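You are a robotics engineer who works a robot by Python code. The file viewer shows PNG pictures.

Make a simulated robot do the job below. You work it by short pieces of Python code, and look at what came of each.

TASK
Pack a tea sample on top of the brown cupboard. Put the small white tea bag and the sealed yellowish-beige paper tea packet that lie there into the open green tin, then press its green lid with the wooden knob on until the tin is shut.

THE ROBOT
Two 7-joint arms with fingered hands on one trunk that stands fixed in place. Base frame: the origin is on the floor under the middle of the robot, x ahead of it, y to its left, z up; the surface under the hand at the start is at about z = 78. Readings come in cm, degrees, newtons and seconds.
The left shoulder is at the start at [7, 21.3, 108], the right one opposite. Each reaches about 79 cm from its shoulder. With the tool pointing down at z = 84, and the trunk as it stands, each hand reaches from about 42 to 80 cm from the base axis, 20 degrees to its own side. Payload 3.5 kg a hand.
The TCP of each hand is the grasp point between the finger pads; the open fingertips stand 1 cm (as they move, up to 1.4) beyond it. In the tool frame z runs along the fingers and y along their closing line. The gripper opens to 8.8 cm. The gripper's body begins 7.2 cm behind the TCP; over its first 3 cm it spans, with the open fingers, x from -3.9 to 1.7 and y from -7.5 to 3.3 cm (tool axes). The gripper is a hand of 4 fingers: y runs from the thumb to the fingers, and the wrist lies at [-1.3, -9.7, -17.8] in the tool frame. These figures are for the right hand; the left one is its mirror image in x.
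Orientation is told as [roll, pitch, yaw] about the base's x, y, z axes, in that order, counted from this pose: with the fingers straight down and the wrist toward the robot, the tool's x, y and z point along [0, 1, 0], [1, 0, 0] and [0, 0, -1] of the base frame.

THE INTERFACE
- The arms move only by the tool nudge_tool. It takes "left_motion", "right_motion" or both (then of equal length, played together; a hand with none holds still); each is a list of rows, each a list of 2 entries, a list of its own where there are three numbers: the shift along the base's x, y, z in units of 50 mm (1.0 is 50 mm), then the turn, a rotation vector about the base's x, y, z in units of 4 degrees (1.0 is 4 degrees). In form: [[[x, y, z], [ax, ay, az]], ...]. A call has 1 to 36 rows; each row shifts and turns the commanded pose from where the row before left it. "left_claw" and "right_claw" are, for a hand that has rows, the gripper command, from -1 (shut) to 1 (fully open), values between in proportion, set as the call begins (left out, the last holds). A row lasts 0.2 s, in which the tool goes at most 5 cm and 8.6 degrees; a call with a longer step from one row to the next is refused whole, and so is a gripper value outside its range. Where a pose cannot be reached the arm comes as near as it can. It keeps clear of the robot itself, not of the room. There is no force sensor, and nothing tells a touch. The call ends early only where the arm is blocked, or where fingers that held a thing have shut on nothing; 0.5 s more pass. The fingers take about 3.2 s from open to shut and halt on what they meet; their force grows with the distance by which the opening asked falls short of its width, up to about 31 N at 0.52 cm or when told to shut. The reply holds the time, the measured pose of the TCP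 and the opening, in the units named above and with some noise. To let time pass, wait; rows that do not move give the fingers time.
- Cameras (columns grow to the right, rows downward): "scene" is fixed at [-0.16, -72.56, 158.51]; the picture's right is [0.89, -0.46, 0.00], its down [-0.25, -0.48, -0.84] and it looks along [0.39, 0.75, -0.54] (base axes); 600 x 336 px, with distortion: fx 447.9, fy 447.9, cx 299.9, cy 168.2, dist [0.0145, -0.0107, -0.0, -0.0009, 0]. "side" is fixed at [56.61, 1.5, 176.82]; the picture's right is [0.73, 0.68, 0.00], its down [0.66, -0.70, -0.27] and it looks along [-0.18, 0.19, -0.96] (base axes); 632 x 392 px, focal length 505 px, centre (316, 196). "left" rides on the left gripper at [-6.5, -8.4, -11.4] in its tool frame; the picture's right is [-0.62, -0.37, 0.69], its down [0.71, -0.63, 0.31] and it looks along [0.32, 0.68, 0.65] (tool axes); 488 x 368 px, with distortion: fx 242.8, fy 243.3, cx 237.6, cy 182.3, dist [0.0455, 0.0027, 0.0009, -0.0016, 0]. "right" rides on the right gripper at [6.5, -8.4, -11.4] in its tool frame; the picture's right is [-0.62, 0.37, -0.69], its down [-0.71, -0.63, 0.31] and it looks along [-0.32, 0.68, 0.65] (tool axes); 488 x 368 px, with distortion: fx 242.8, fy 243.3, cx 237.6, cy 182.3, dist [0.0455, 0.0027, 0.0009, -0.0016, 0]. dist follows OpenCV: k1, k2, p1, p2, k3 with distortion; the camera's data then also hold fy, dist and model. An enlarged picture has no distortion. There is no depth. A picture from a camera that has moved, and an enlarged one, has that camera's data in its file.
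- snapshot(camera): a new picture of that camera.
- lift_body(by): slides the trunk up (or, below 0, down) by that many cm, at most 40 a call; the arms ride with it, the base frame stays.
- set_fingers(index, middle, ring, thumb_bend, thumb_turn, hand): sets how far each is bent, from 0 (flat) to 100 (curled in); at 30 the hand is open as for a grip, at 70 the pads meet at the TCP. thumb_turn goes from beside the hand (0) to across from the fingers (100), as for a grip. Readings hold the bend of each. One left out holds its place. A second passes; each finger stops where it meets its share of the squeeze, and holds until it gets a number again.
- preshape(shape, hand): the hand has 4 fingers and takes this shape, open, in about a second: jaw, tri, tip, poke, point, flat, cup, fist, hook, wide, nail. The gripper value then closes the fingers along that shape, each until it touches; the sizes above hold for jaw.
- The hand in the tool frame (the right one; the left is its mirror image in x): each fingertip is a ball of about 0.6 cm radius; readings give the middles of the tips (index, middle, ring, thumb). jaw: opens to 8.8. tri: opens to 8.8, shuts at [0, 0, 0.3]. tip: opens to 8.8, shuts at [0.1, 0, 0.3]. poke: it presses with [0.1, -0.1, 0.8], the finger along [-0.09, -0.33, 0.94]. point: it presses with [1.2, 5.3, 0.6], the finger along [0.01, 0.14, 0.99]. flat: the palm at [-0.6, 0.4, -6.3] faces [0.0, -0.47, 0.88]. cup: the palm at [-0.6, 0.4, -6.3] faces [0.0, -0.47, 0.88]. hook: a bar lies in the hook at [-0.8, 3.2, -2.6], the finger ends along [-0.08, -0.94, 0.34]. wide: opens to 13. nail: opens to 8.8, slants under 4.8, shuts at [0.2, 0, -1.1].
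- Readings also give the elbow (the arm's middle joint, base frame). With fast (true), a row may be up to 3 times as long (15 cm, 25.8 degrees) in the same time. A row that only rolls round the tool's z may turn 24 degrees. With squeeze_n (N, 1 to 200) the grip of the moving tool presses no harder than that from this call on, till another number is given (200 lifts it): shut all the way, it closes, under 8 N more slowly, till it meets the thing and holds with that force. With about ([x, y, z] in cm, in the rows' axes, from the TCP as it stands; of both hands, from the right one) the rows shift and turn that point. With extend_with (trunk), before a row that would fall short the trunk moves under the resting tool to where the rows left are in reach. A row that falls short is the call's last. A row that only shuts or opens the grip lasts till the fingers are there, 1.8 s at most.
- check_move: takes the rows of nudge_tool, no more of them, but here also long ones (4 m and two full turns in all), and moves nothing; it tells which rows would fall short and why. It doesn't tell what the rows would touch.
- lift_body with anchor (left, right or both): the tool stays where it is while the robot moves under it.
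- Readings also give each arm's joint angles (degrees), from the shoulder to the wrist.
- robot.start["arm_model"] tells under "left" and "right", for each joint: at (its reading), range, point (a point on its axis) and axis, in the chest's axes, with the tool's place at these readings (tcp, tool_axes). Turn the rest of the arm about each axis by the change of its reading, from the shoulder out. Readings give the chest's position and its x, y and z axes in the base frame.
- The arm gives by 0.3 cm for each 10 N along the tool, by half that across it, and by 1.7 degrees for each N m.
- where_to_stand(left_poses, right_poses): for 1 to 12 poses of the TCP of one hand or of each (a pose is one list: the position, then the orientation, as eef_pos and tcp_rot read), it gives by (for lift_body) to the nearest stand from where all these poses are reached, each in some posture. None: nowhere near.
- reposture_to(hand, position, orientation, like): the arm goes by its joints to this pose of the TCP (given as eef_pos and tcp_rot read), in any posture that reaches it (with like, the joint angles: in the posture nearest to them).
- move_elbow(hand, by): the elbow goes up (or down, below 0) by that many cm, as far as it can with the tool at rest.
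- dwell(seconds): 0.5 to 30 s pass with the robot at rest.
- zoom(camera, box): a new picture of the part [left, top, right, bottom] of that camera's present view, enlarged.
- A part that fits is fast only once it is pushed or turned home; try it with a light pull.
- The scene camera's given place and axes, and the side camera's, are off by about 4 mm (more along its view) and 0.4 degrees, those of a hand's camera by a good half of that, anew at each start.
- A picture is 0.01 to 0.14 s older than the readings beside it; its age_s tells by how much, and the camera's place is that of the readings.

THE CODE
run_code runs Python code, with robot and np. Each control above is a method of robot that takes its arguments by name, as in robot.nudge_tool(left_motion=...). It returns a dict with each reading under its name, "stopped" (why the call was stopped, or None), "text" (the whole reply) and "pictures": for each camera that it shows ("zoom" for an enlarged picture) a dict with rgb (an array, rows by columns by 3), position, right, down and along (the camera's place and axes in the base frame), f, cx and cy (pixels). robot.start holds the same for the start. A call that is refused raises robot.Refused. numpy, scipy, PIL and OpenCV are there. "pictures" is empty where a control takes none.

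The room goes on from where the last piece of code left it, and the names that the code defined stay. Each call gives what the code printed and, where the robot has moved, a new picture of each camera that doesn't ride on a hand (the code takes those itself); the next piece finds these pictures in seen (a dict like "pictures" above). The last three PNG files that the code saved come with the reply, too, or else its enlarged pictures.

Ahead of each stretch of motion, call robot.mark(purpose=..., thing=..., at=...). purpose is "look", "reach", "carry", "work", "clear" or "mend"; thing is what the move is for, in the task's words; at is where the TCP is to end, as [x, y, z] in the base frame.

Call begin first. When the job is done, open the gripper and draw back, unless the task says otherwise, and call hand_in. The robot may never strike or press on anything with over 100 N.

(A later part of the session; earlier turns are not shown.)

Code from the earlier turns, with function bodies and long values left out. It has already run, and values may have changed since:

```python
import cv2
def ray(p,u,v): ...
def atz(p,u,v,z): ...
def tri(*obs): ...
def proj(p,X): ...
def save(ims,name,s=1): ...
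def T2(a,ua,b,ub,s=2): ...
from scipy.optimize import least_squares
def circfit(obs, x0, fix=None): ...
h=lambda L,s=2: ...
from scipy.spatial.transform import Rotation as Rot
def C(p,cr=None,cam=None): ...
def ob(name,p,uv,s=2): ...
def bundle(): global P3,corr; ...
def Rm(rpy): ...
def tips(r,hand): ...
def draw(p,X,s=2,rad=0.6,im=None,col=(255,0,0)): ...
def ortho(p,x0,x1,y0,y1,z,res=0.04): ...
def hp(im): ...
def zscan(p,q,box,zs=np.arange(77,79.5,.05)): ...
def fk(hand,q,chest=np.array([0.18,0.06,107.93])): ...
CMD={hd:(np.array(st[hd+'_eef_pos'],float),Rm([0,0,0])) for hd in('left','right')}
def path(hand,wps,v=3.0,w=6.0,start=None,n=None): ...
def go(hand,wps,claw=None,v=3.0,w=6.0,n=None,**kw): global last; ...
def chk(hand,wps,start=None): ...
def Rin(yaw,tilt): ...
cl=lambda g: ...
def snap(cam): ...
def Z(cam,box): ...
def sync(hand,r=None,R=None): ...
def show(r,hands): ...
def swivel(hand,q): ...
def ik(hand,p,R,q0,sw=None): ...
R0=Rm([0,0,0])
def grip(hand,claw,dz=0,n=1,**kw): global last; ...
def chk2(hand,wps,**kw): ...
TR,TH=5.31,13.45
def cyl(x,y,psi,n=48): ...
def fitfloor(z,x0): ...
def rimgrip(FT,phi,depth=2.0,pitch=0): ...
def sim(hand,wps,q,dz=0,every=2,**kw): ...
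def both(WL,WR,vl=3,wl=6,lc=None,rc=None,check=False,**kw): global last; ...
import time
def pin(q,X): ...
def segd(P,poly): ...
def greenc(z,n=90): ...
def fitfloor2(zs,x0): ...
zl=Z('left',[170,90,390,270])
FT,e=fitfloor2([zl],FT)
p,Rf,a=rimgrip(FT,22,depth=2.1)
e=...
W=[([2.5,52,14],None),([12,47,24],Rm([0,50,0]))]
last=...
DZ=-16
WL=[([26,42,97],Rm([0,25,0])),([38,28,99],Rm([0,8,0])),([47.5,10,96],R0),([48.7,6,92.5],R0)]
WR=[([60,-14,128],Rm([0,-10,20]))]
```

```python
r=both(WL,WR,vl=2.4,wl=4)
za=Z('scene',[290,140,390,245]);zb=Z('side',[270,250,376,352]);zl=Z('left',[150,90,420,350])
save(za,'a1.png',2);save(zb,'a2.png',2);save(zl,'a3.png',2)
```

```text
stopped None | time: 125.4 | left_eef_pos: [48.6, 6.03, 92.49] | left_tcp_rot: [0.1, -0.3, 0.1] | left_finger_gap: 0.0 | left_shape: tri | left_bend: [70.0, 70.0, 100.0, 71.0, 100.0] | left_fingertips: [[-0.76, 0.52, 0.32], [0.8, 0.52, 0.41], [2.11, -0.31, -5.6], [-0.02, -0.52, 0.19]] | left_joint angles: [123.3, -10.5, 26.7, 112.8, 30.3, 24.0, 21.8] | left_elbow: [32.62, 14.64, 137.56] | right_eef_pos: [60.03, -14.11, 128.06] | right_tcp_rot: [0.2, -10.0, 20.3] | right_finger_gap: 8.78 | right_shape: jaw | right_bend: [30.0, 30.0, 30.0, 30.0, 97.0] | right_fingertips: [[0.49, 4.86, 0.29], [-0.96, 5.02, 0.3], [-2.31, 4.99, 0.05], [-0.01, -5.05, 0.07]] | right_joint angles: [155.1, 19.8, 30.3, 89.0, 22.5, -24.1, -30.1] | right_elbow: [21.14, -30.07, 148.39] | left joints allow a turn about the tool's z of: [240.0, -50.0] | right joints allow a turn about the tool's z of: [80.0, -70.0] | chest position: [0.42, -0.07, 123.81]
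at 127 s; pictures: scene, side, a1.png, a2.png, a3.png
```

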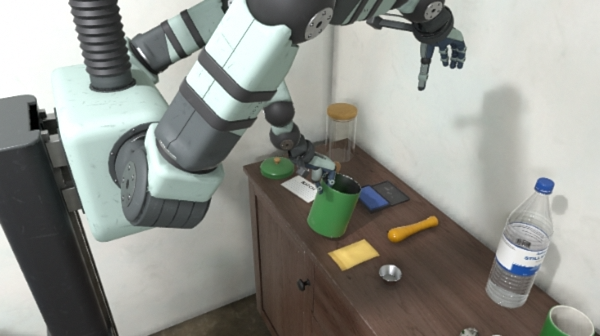

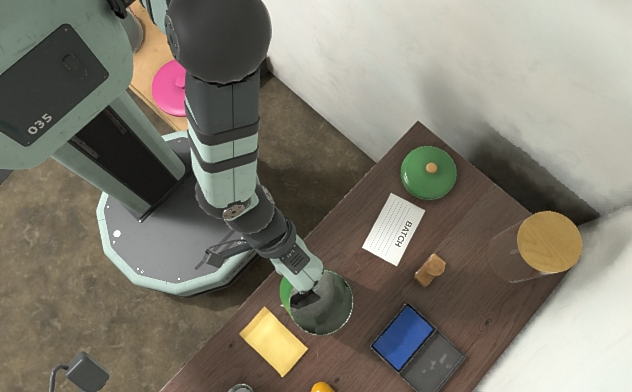

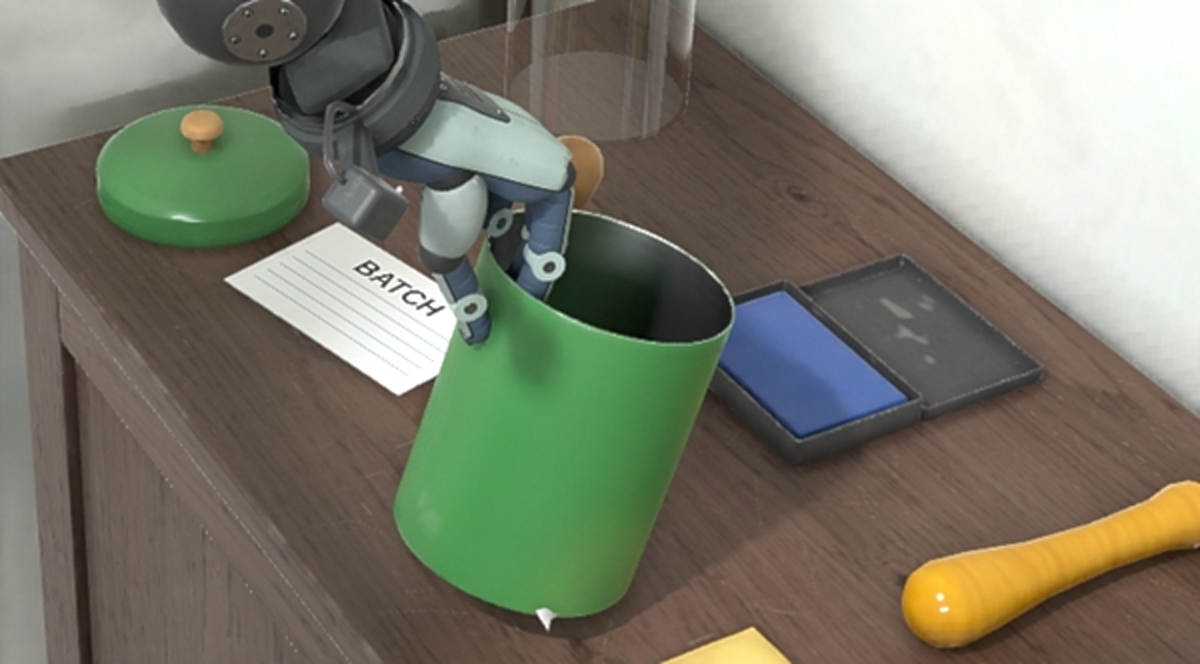

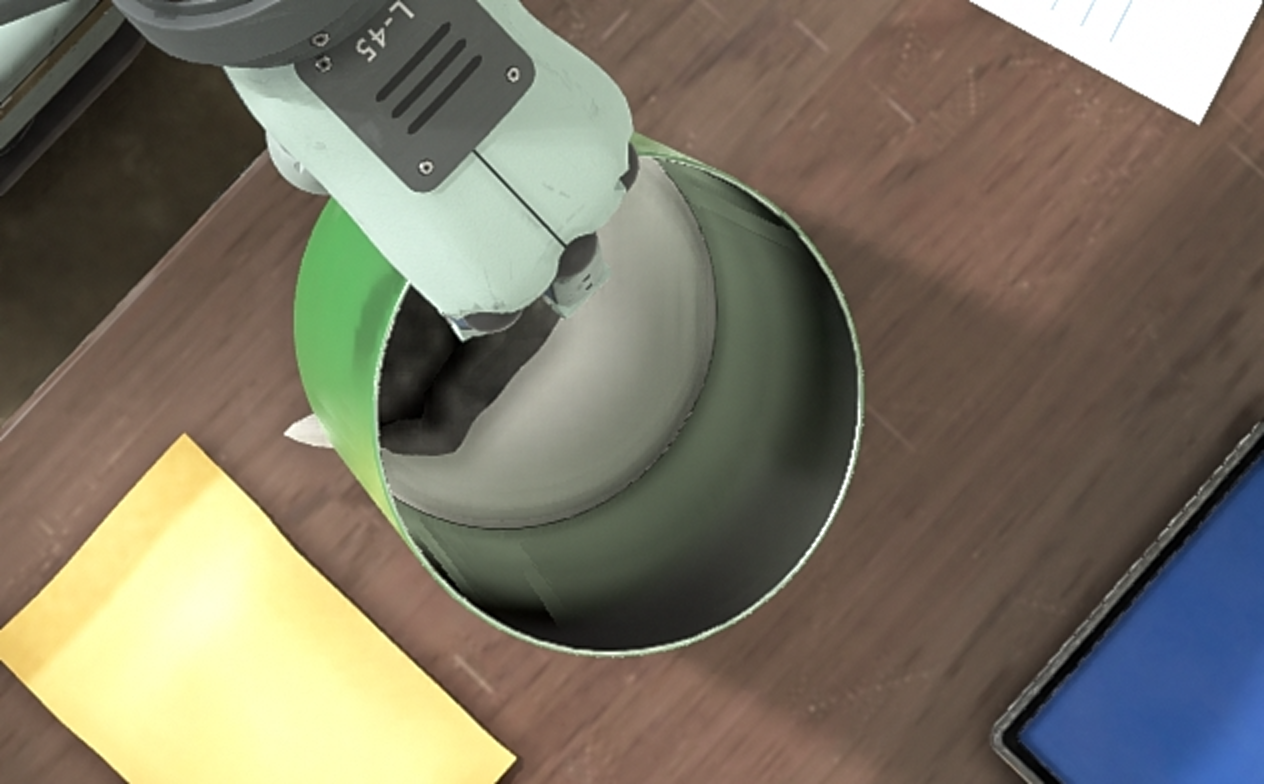

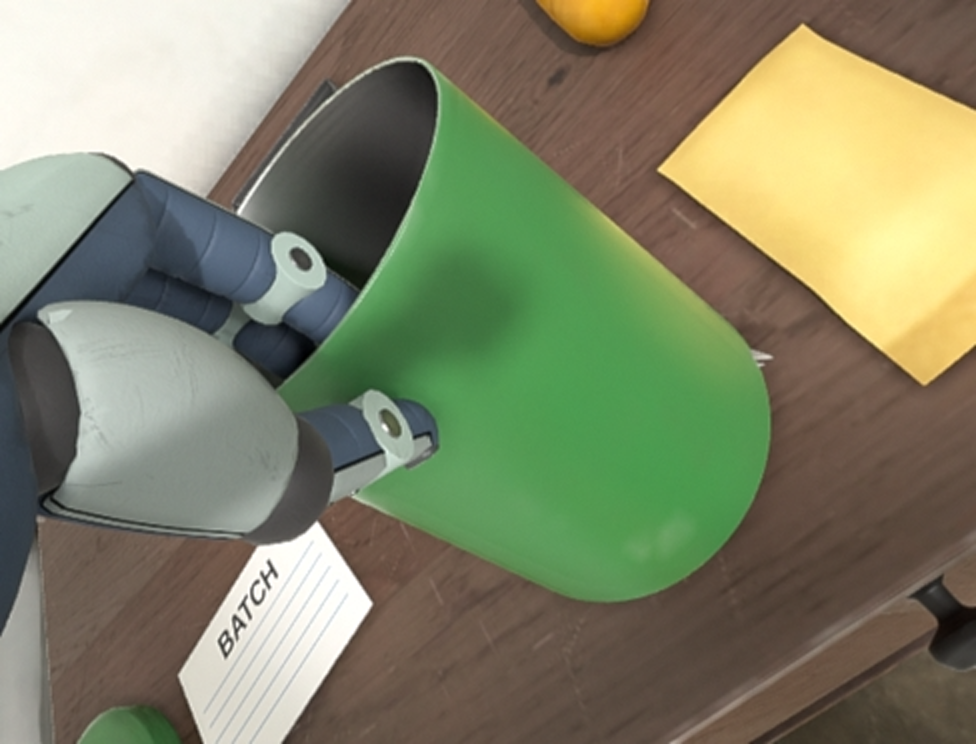

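```python
def cyl5(x,n=40,r=None,H=None):
    r=r or TR;H=H or TH
    R=Rot.from_rotvec(np.radians([x[3],x[4],0])).as_matrix();t=np.arange(n)*2*np.pi/n
    c=np.array(x[:3])+r*(np.outer(np.cos(t),R[:,0])+np.outer(np.sin(t),R[:,1]));return np.r_[c,c-R[:,2]*H]
def fit5(zs,x0):
    D=[(C(z),greenc(z,120)) for z in zs]
    def res(x):
        r=[];X=cyl5(x)
        for q,cs in D:
            uv=pin(q,X);H=uv[cv2.convexHull(uv.astype(np.float32),returnPoints=False)[:,0]]
            r.append(np.minimum(segd(cs,H),segd(cs,uv[:40])))
        return np.concatenate(r)
    x=np.array(x0,float)+1e-3
    for fs in (10,1.5): s=least_squares(res,x,loss='cauchy',f_scale=fs,max_nfev=30,x_scale=[1,1,1,5,5]);x=s.x
    return x,np.median(s.fun)
np.set_printoptions(precision=2)
T5,e=fit5([za,zl],[54,6,93,0,15]);print(T5,e,cyl5(T5)[:,2].min())
save(draw(za,cyl5(T5),rad=.05),'a1.png');save(draw(zb,cyl5(T5),rad=.05),'a2.png')
```

```text
[54.07  5.79 93.08  1.61 17.13] 0.6640826209879734 78.66763391212142
at 127 s; pictures: a1.png, a2.png
```

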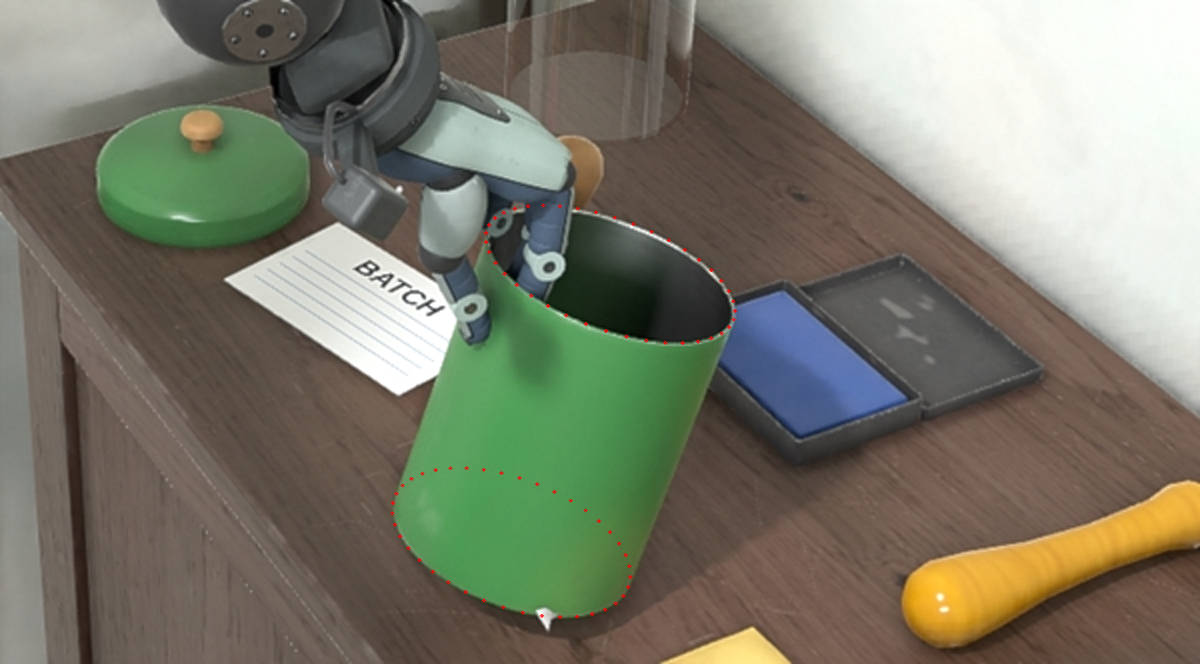

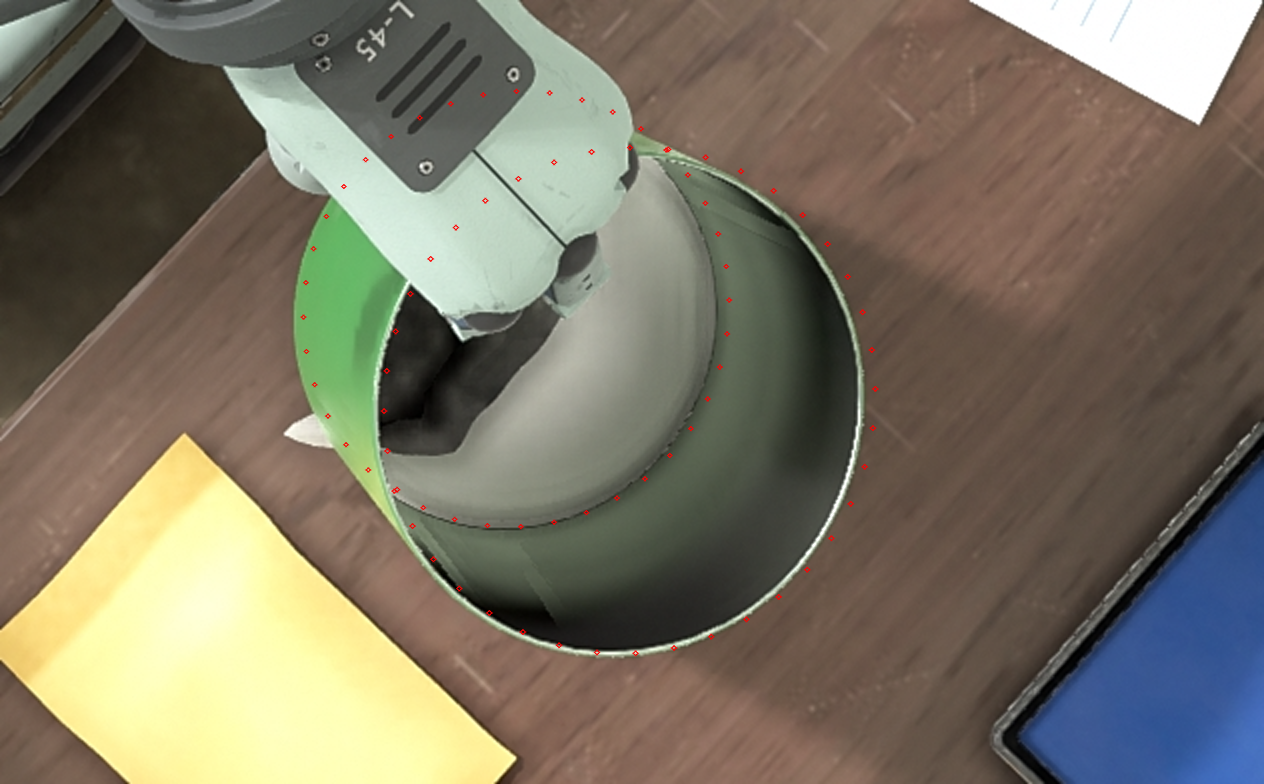

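```python
dR=Rot.from_rotvec(np.radians([-1.5,-15,0])).as_matrix()
off=Rot.from_rotvec(np.radians([-T5[3],-T5[4],0])).as_matrix()@(T5[:3]-np.array(last['left_eef_pos']));print(off)
pt=np.array([54.6,7.5,91.55])-off
robot.mark(purpose='mend',thing='open green tin',at=pt.tolist())
r=go('left',[(pt+[0,0,1.6],dR@R0),(pt,None)],v=0.6,w=3)
for i in range(2):
    za=Z('scene',[290,150,390,245]);zb=Z('side',[275,250,381,352])
    save([za,zb],'a%d.png'%(i+1),1.3)
zl=Z('left',[150,90,420,350]);save(zl,'a3.png',2)
print(fit5([za,zl],[54.6,7.5,91.5,0,0]))
```

```text
[ 5.05 -0.2   2.19]
stopped None | time: 129.7 | left_eef_pos: [49.47, 7.72, 89.29] | left_tcp_rot: [-1.5, -15.2, 0.1] | left_finger_gap: 0.0 | left_shape: tri | left_bend: [70.0, 70.0, 100.0, 70.0, 100.0] | left_fingertips: [[-0.76, 0.52, 0.32], [0.78, 0.57, 0.33], [2.11, -0.31, -5.6], [-0.02, -0.52, 0.19]] | left_joint angles: [110.1, -8.6, 27.0, 113.5, 44.0, 51.0, 29.6] | left_elbow: [35.05, 15.71, 131.64] | left joints allow a turn about the tool's z of: [170.0, -220.0] | chest position: [0.4, -0.05, 123.8]
(array([54.6 ,  7.75, 91.57,  0.17,  0.7 ]), np.float64(0.6546703404005729))
at 133 s; pictures: scene, side, a1.png, a2.png, a3.png
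```

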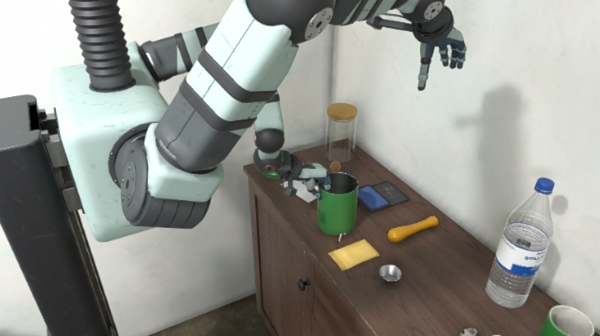

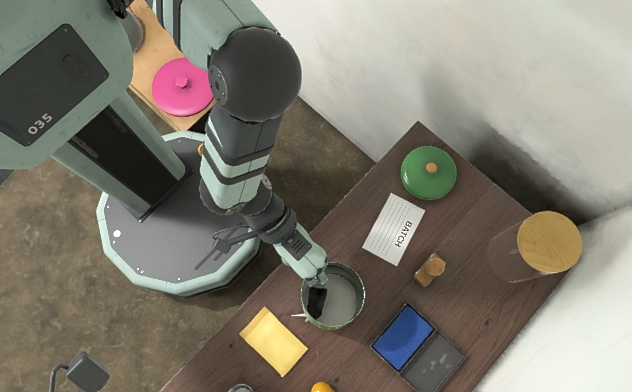

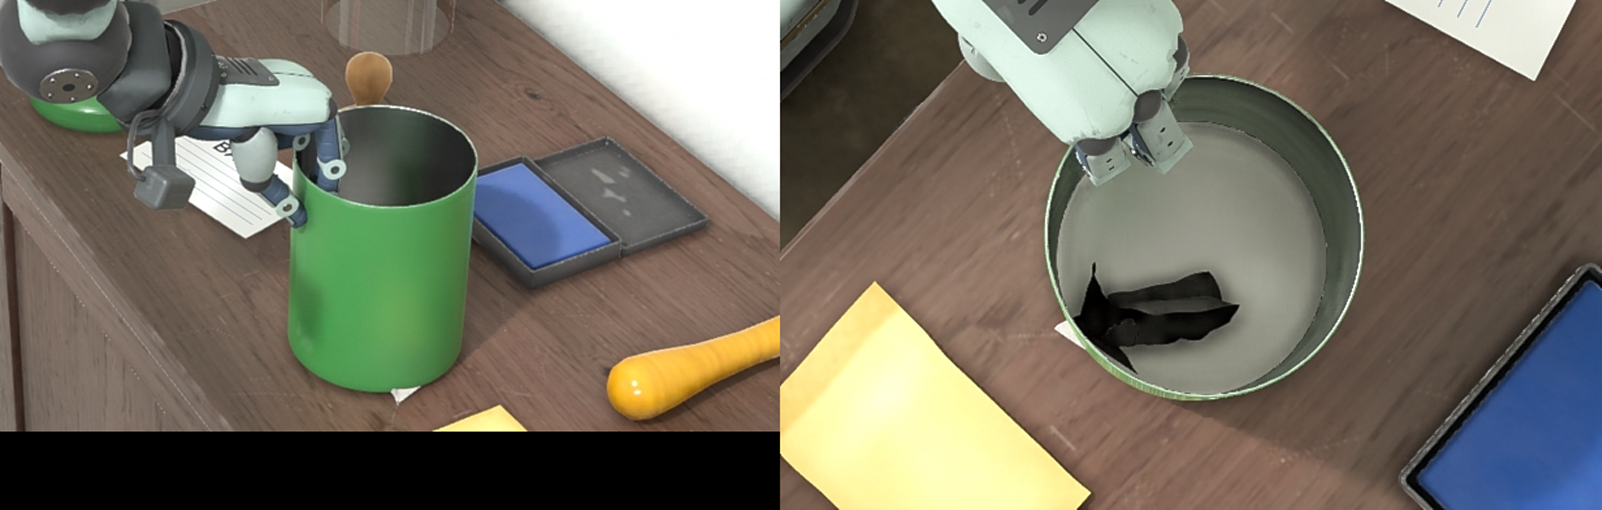

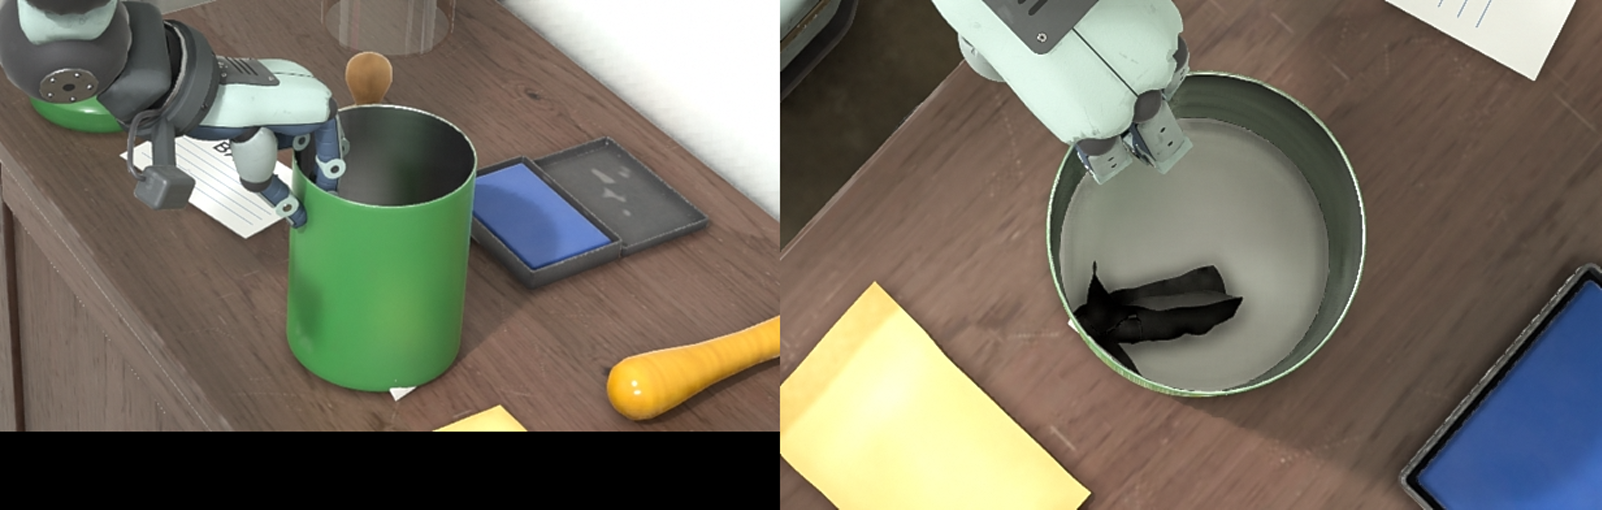

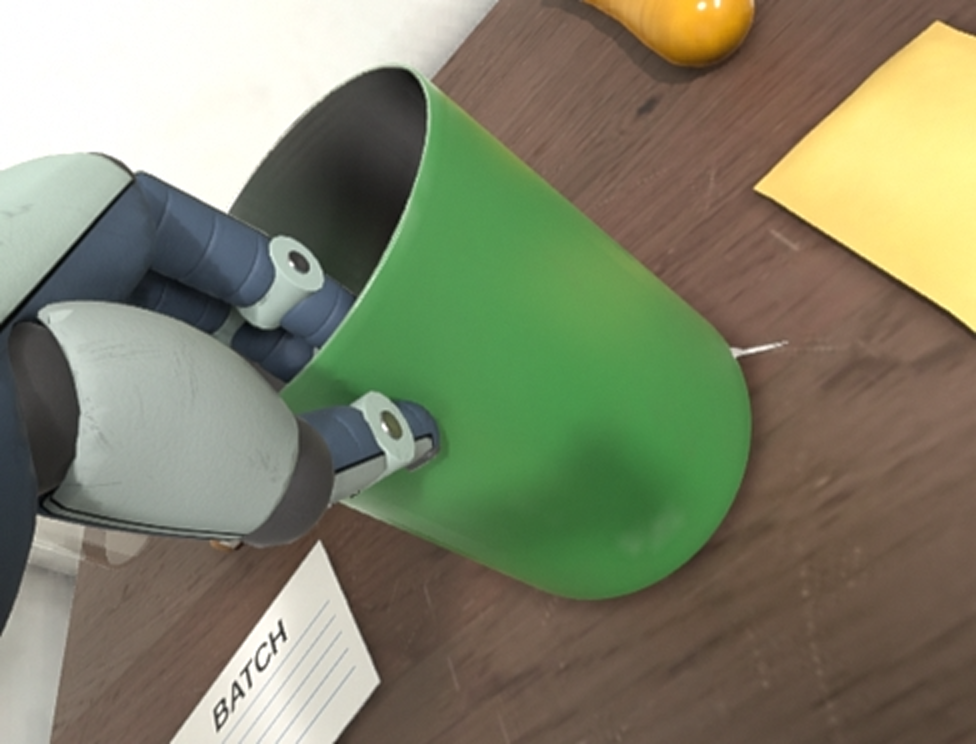

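```python
def watch(n=8,dt=0,box=[285,255,375,340],name='a1.png'):
    ims=[]
    for i in range(n):
        z=Z('side',box);ims.append(z['rgb'][:,110:522])
        if dt and i<n-1: robot.dwell(seconds=dt)
    k=n//2;save(np.concatenate([np.concatenate(ims[:k],1),np.concatenate(ims[k:],1)]),name)
watch(8,0.5)
```

```text
at 145 s; pictures: scene, side, a1.png
```

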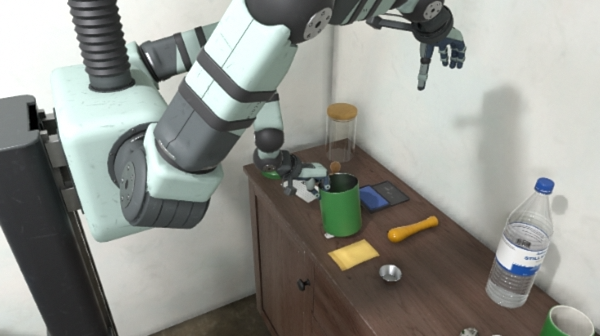

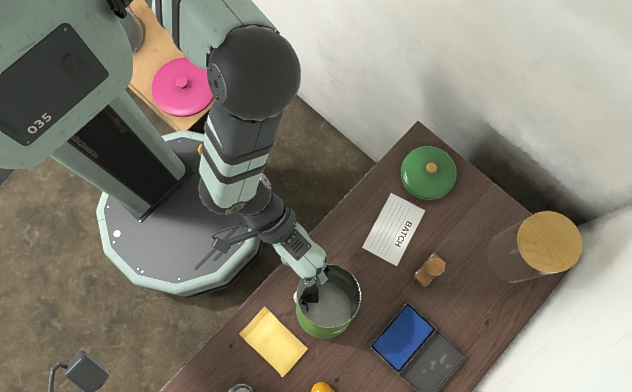

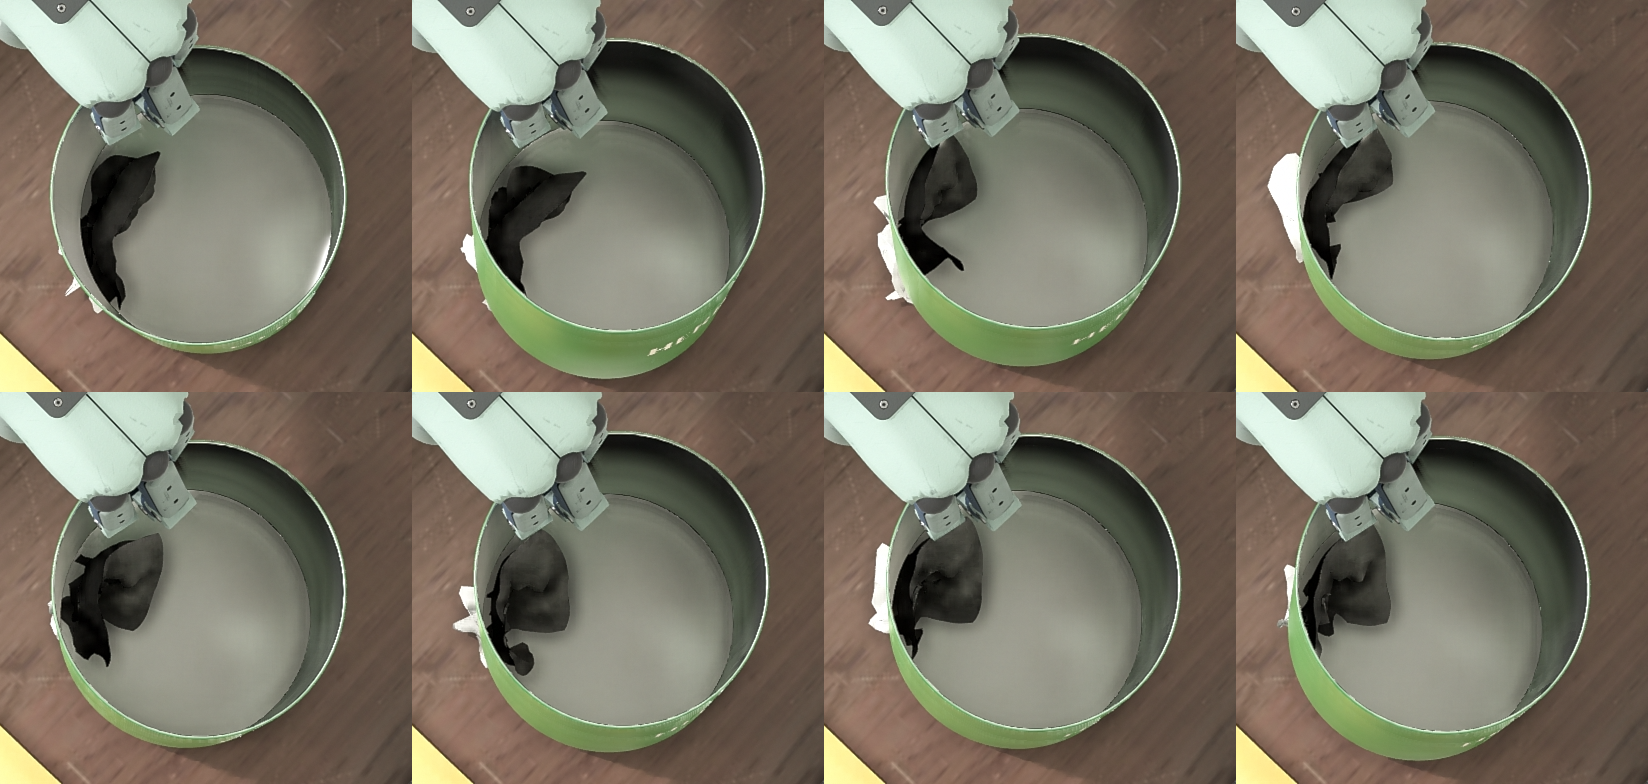

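```python
ims=[]
for i in range(2):
    za=Z('scene',[305,205,375,250]);zb=Z('side',[280,255,375,345]);zl=Z('left',[260,160,420,330])
    ims.append(np.concatenate([np.pad(z['rgb'],((0,392-z['rgb'].shape[0]),(0,0),(0,0))) for z in (za,zb,zl)],1))
save(np.concatenate(ims),'a1.png')
```

```text
at 152 s; pictures: a1.png
```

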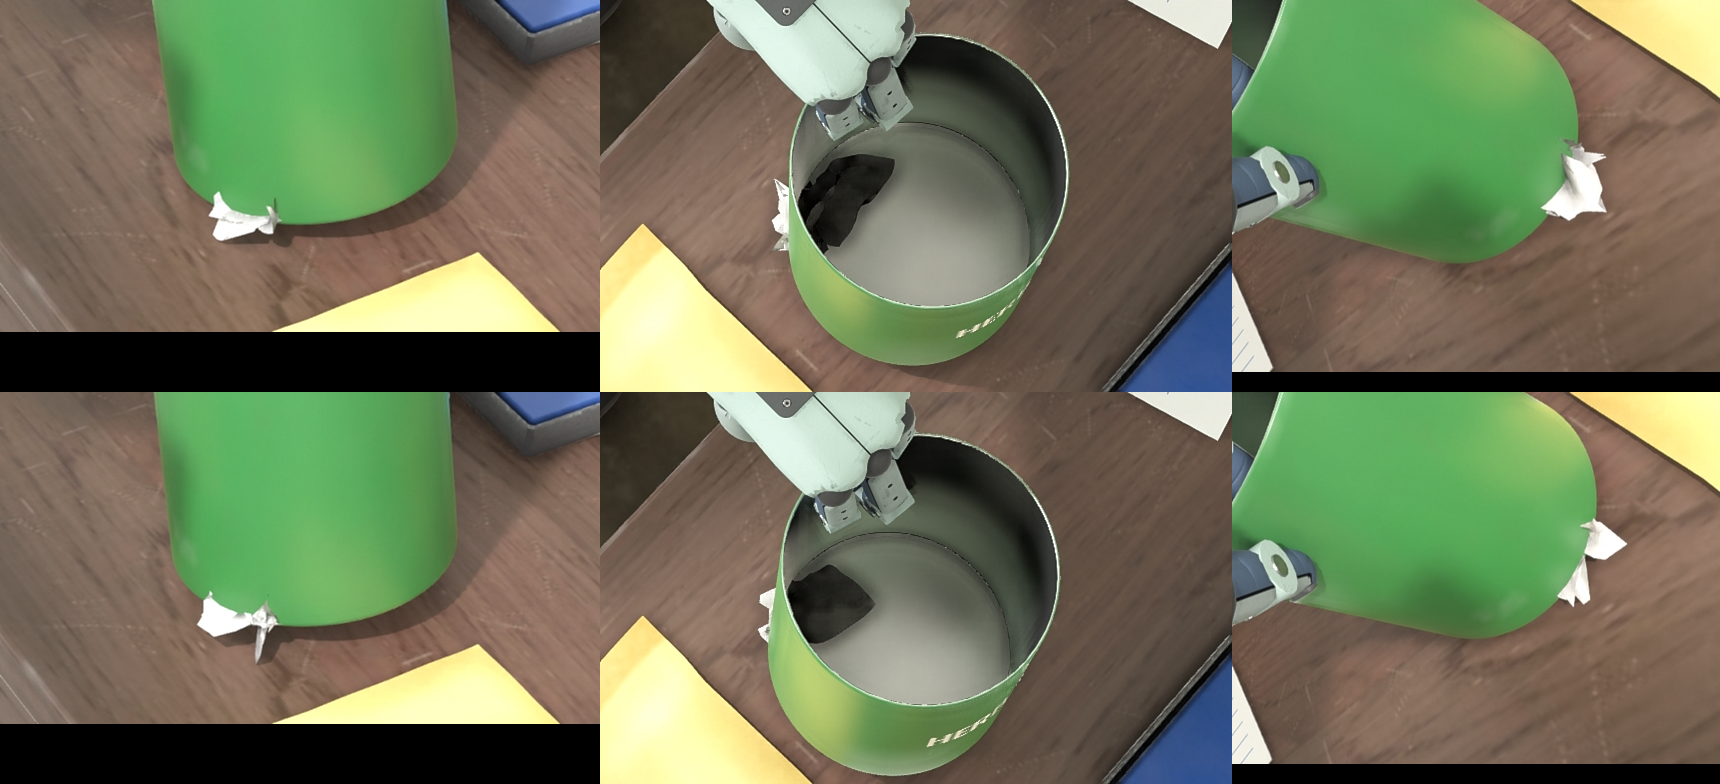

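```python
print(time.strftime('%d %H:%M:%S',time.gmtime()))
def watch2(n=8,dt=1.0,name='a1.png',sb=[275,250,380,350],cb=[300,165,385,252]):
    ims=[]
    for i in range(n):
        zb=Z('side',sb);za=Z('scene',cb)
        ims.append(np.concatenate([zb['rgb'][:,110:522],za['rgb'][:,94:506]]))
        if dt and i<n-1: robot.dwell(seconds=dt)
    k=n//2;save(np.concatenate([np.concatenate(ims[:k],1),np.concatenate(ims[k:],1)]),name,0.9)
watch2(8,1.0)
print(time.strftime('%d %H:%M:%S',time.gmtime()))
```

```text
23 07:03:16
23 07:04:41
at 171 s; pictures: scene, side, a1.png
```

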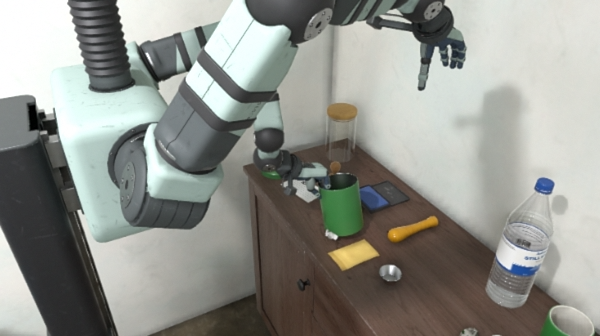

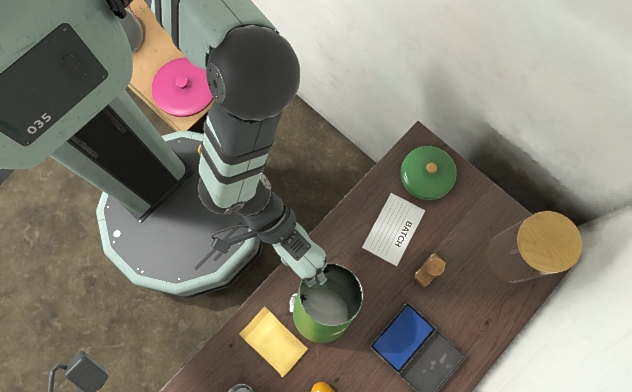

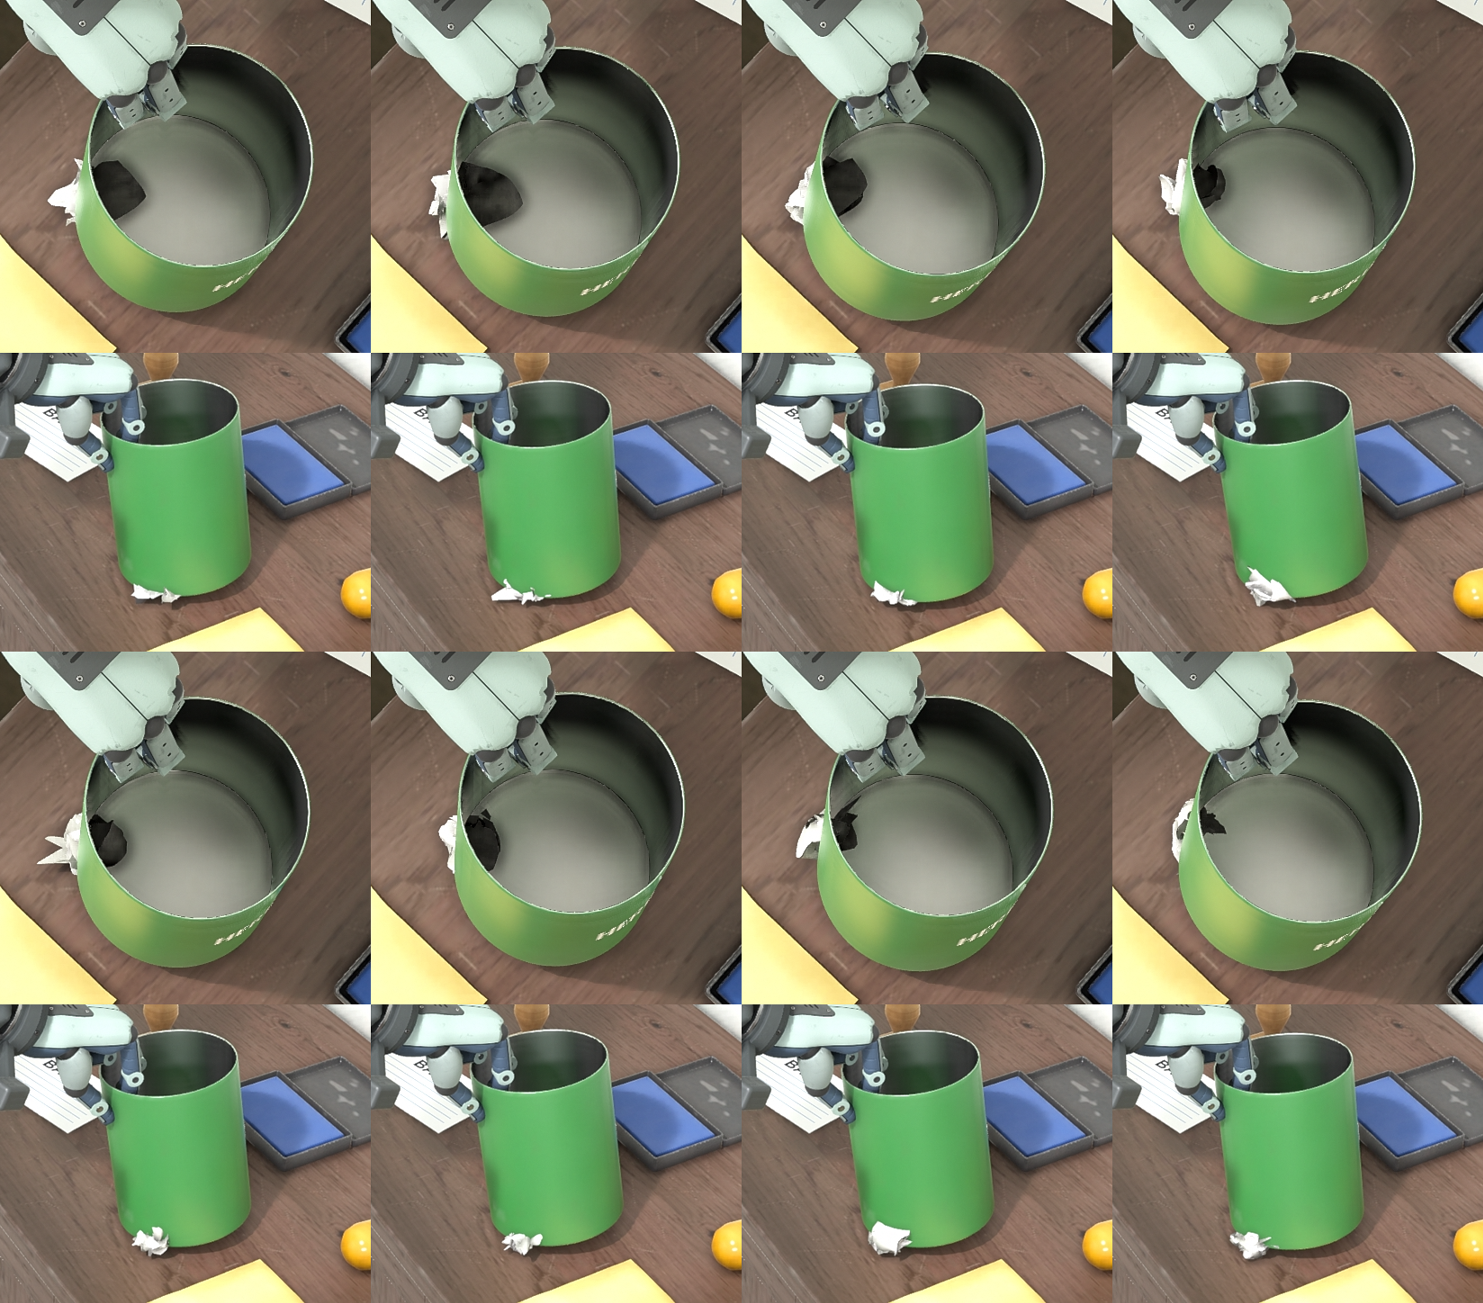

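```python
watch2(6,1.0)
```

```text
at 186 s; pictures: scene, side, a1.png
```

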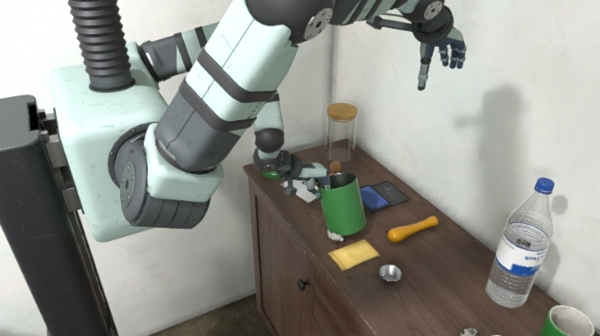

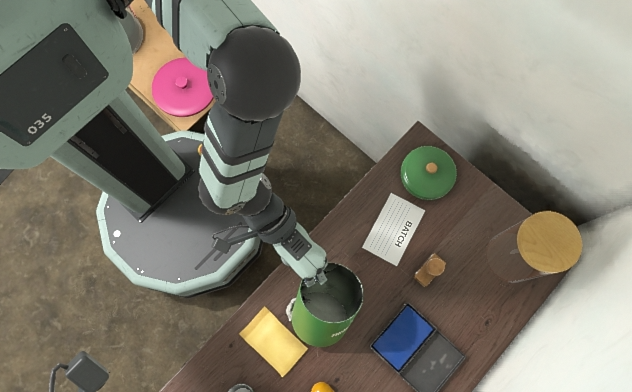

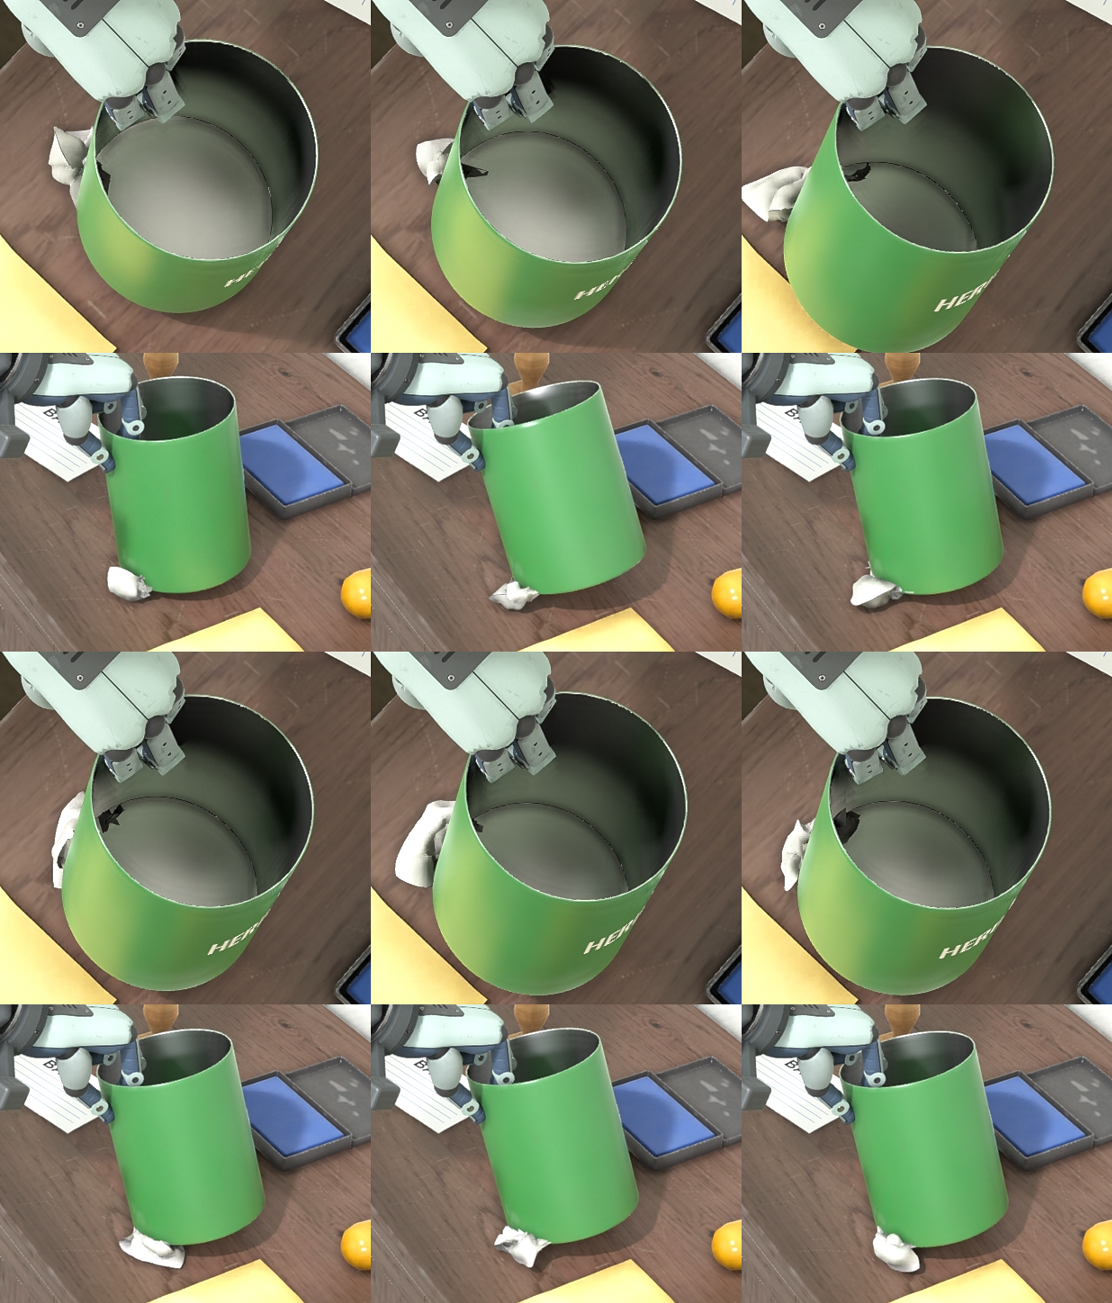

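```python
def Rtan(az,tilt):
    # right hand leaning toward azimuth az, ring side toward the tin
    return Rin(az-180,tilt)
pL,RL=CMD['left']
WL=[(pL+[0,1,1.3],None),(pL+[0,5,1.3],None),(pL+[0,5.5,0.5],None)]
Rb=Rot.from_euler('z',125,degrees=True).as_matrix()@R0@Rot.from_euler('y',-28,degrees=True).as_matrix();print(Rb)
WR=[([49,-7,97],Rot.from_euler('z',105,degrees=True).as_matrix()@R0@Rot.from_euler('y',-20,degrees=True).as_matrix()),([46.5,2,84.5],Rb)]
np.set_printoptions(precision=1)
ok=both(WL,WR,vl=3.5,wl=7,check=True)
sim('right',WR,np.array(last['right_joint angles']),dz=DZ,every=5,v=3.5,w=7)
save(Z('left',[150,90,420,350]),'a1.png',2)
```

```text
[[-0.72 -0.57  0.38]
 [-0.51  0.82  0.27]
 [-0.47  0.   -0.88]]
20 every row is in reach
left fingertips at the last pose, as now bent (base frame): [[50.1, 12.5, 89.7], [49.9, 13.9, 89.6], [47.8, 15.4, 95.0], [49.0, 13.1, 89.5]]
right fingertips at the last pose, as now bent (base frame): [[43.3, 5.7, 84.2], [44.3, 6.5, 84.7], [45.2, 7.1, 85.7], [49.4, -2.2, 84.5]]
0 [ 59.8 -14.  127.5] [153.9  19.8  30.1  88.8  21.5 -23.6 -31.1] 0.0 elb [ 21.6 -29.9 148.2] wr [ 48.4 -19.7 143.4]
5 [ 55.1 -12.8 116.6] [148.7  29.3  25.2 105.6   4.5 -14.7 -61.6] 0.0 elb [ 22.8 -34.7 145.1] wr [ 46.2 -21.9 132.5]
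10 [ 50.9  -9.4 104.1] [132.5  26.2  21.5 107.4  -9.9 -15.4 -96.4] 0.0 elb [ 28.6 -33.4 140.2] wr [ 46.2 -20.2 120.6]
15 [47.6 -3.3 90.9] [ 110.3   13.5   20.8   97.   -20.   -15.1 -122.7] 0.0 elb [ 35.  -27.2 131.5] wr [ 46.3 -14.7 107.6]
19 [46.5  2.  84.5] [  97.3    5.3   22.2   85.3  -23.2  -15.4 -130.3] 0.0 elb [ 36.5 -22.9 125.1] wr [ 46.1 -10.1 100.8]
at 191 s; pictures: scene, side, a1.png
```

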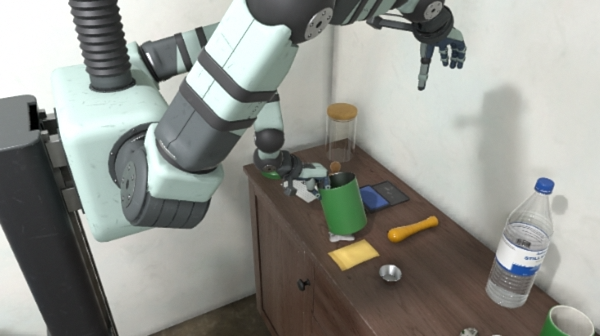

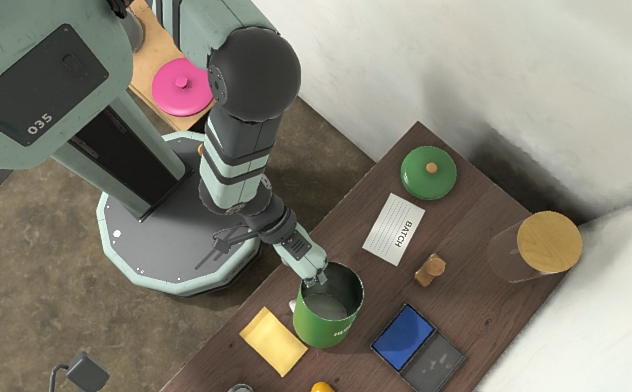

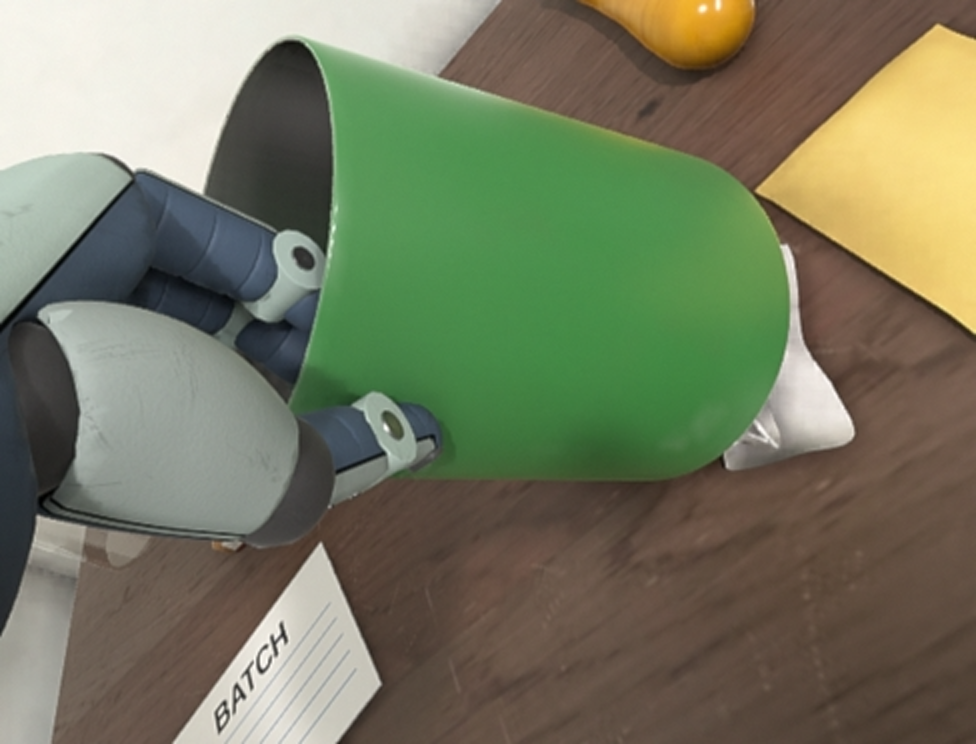

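```python
ims=[]
for i in range(2):
    za=Z('scene',[315,215,375,250]);zb=Z('side',[275,255,380,355]);zl=Z('left',[300,170,420,290])
    ims.append(np.concatenate([np.pad(z['rgb'],((0,392-z['rgb'].shape[0]),(0,0),(0,0))) for z in (za,zb,zl)],1))
save(np.concatenate(ims),'a1.png')
za=Z('scene',[290,150,390,250]);zl=Z('left',[150,90,420,350])
T5,e=fit5([za,zl],[54,8.5,93,-15,-5]);print(T5,e,cyl5(T5)[:,2].min())
save(draw(za,cyl5(T5),rad=.05),'a2.png');save(draw(zl,cyl5(T5),rad=.05),'a3.png')
```

```text
[ 53.8   8.3  92.5 -19.3  -8.4] 0.7923205479033519 78.02470791131547
at 191 s; pictures: a1.png, a2.png, a3.png
```

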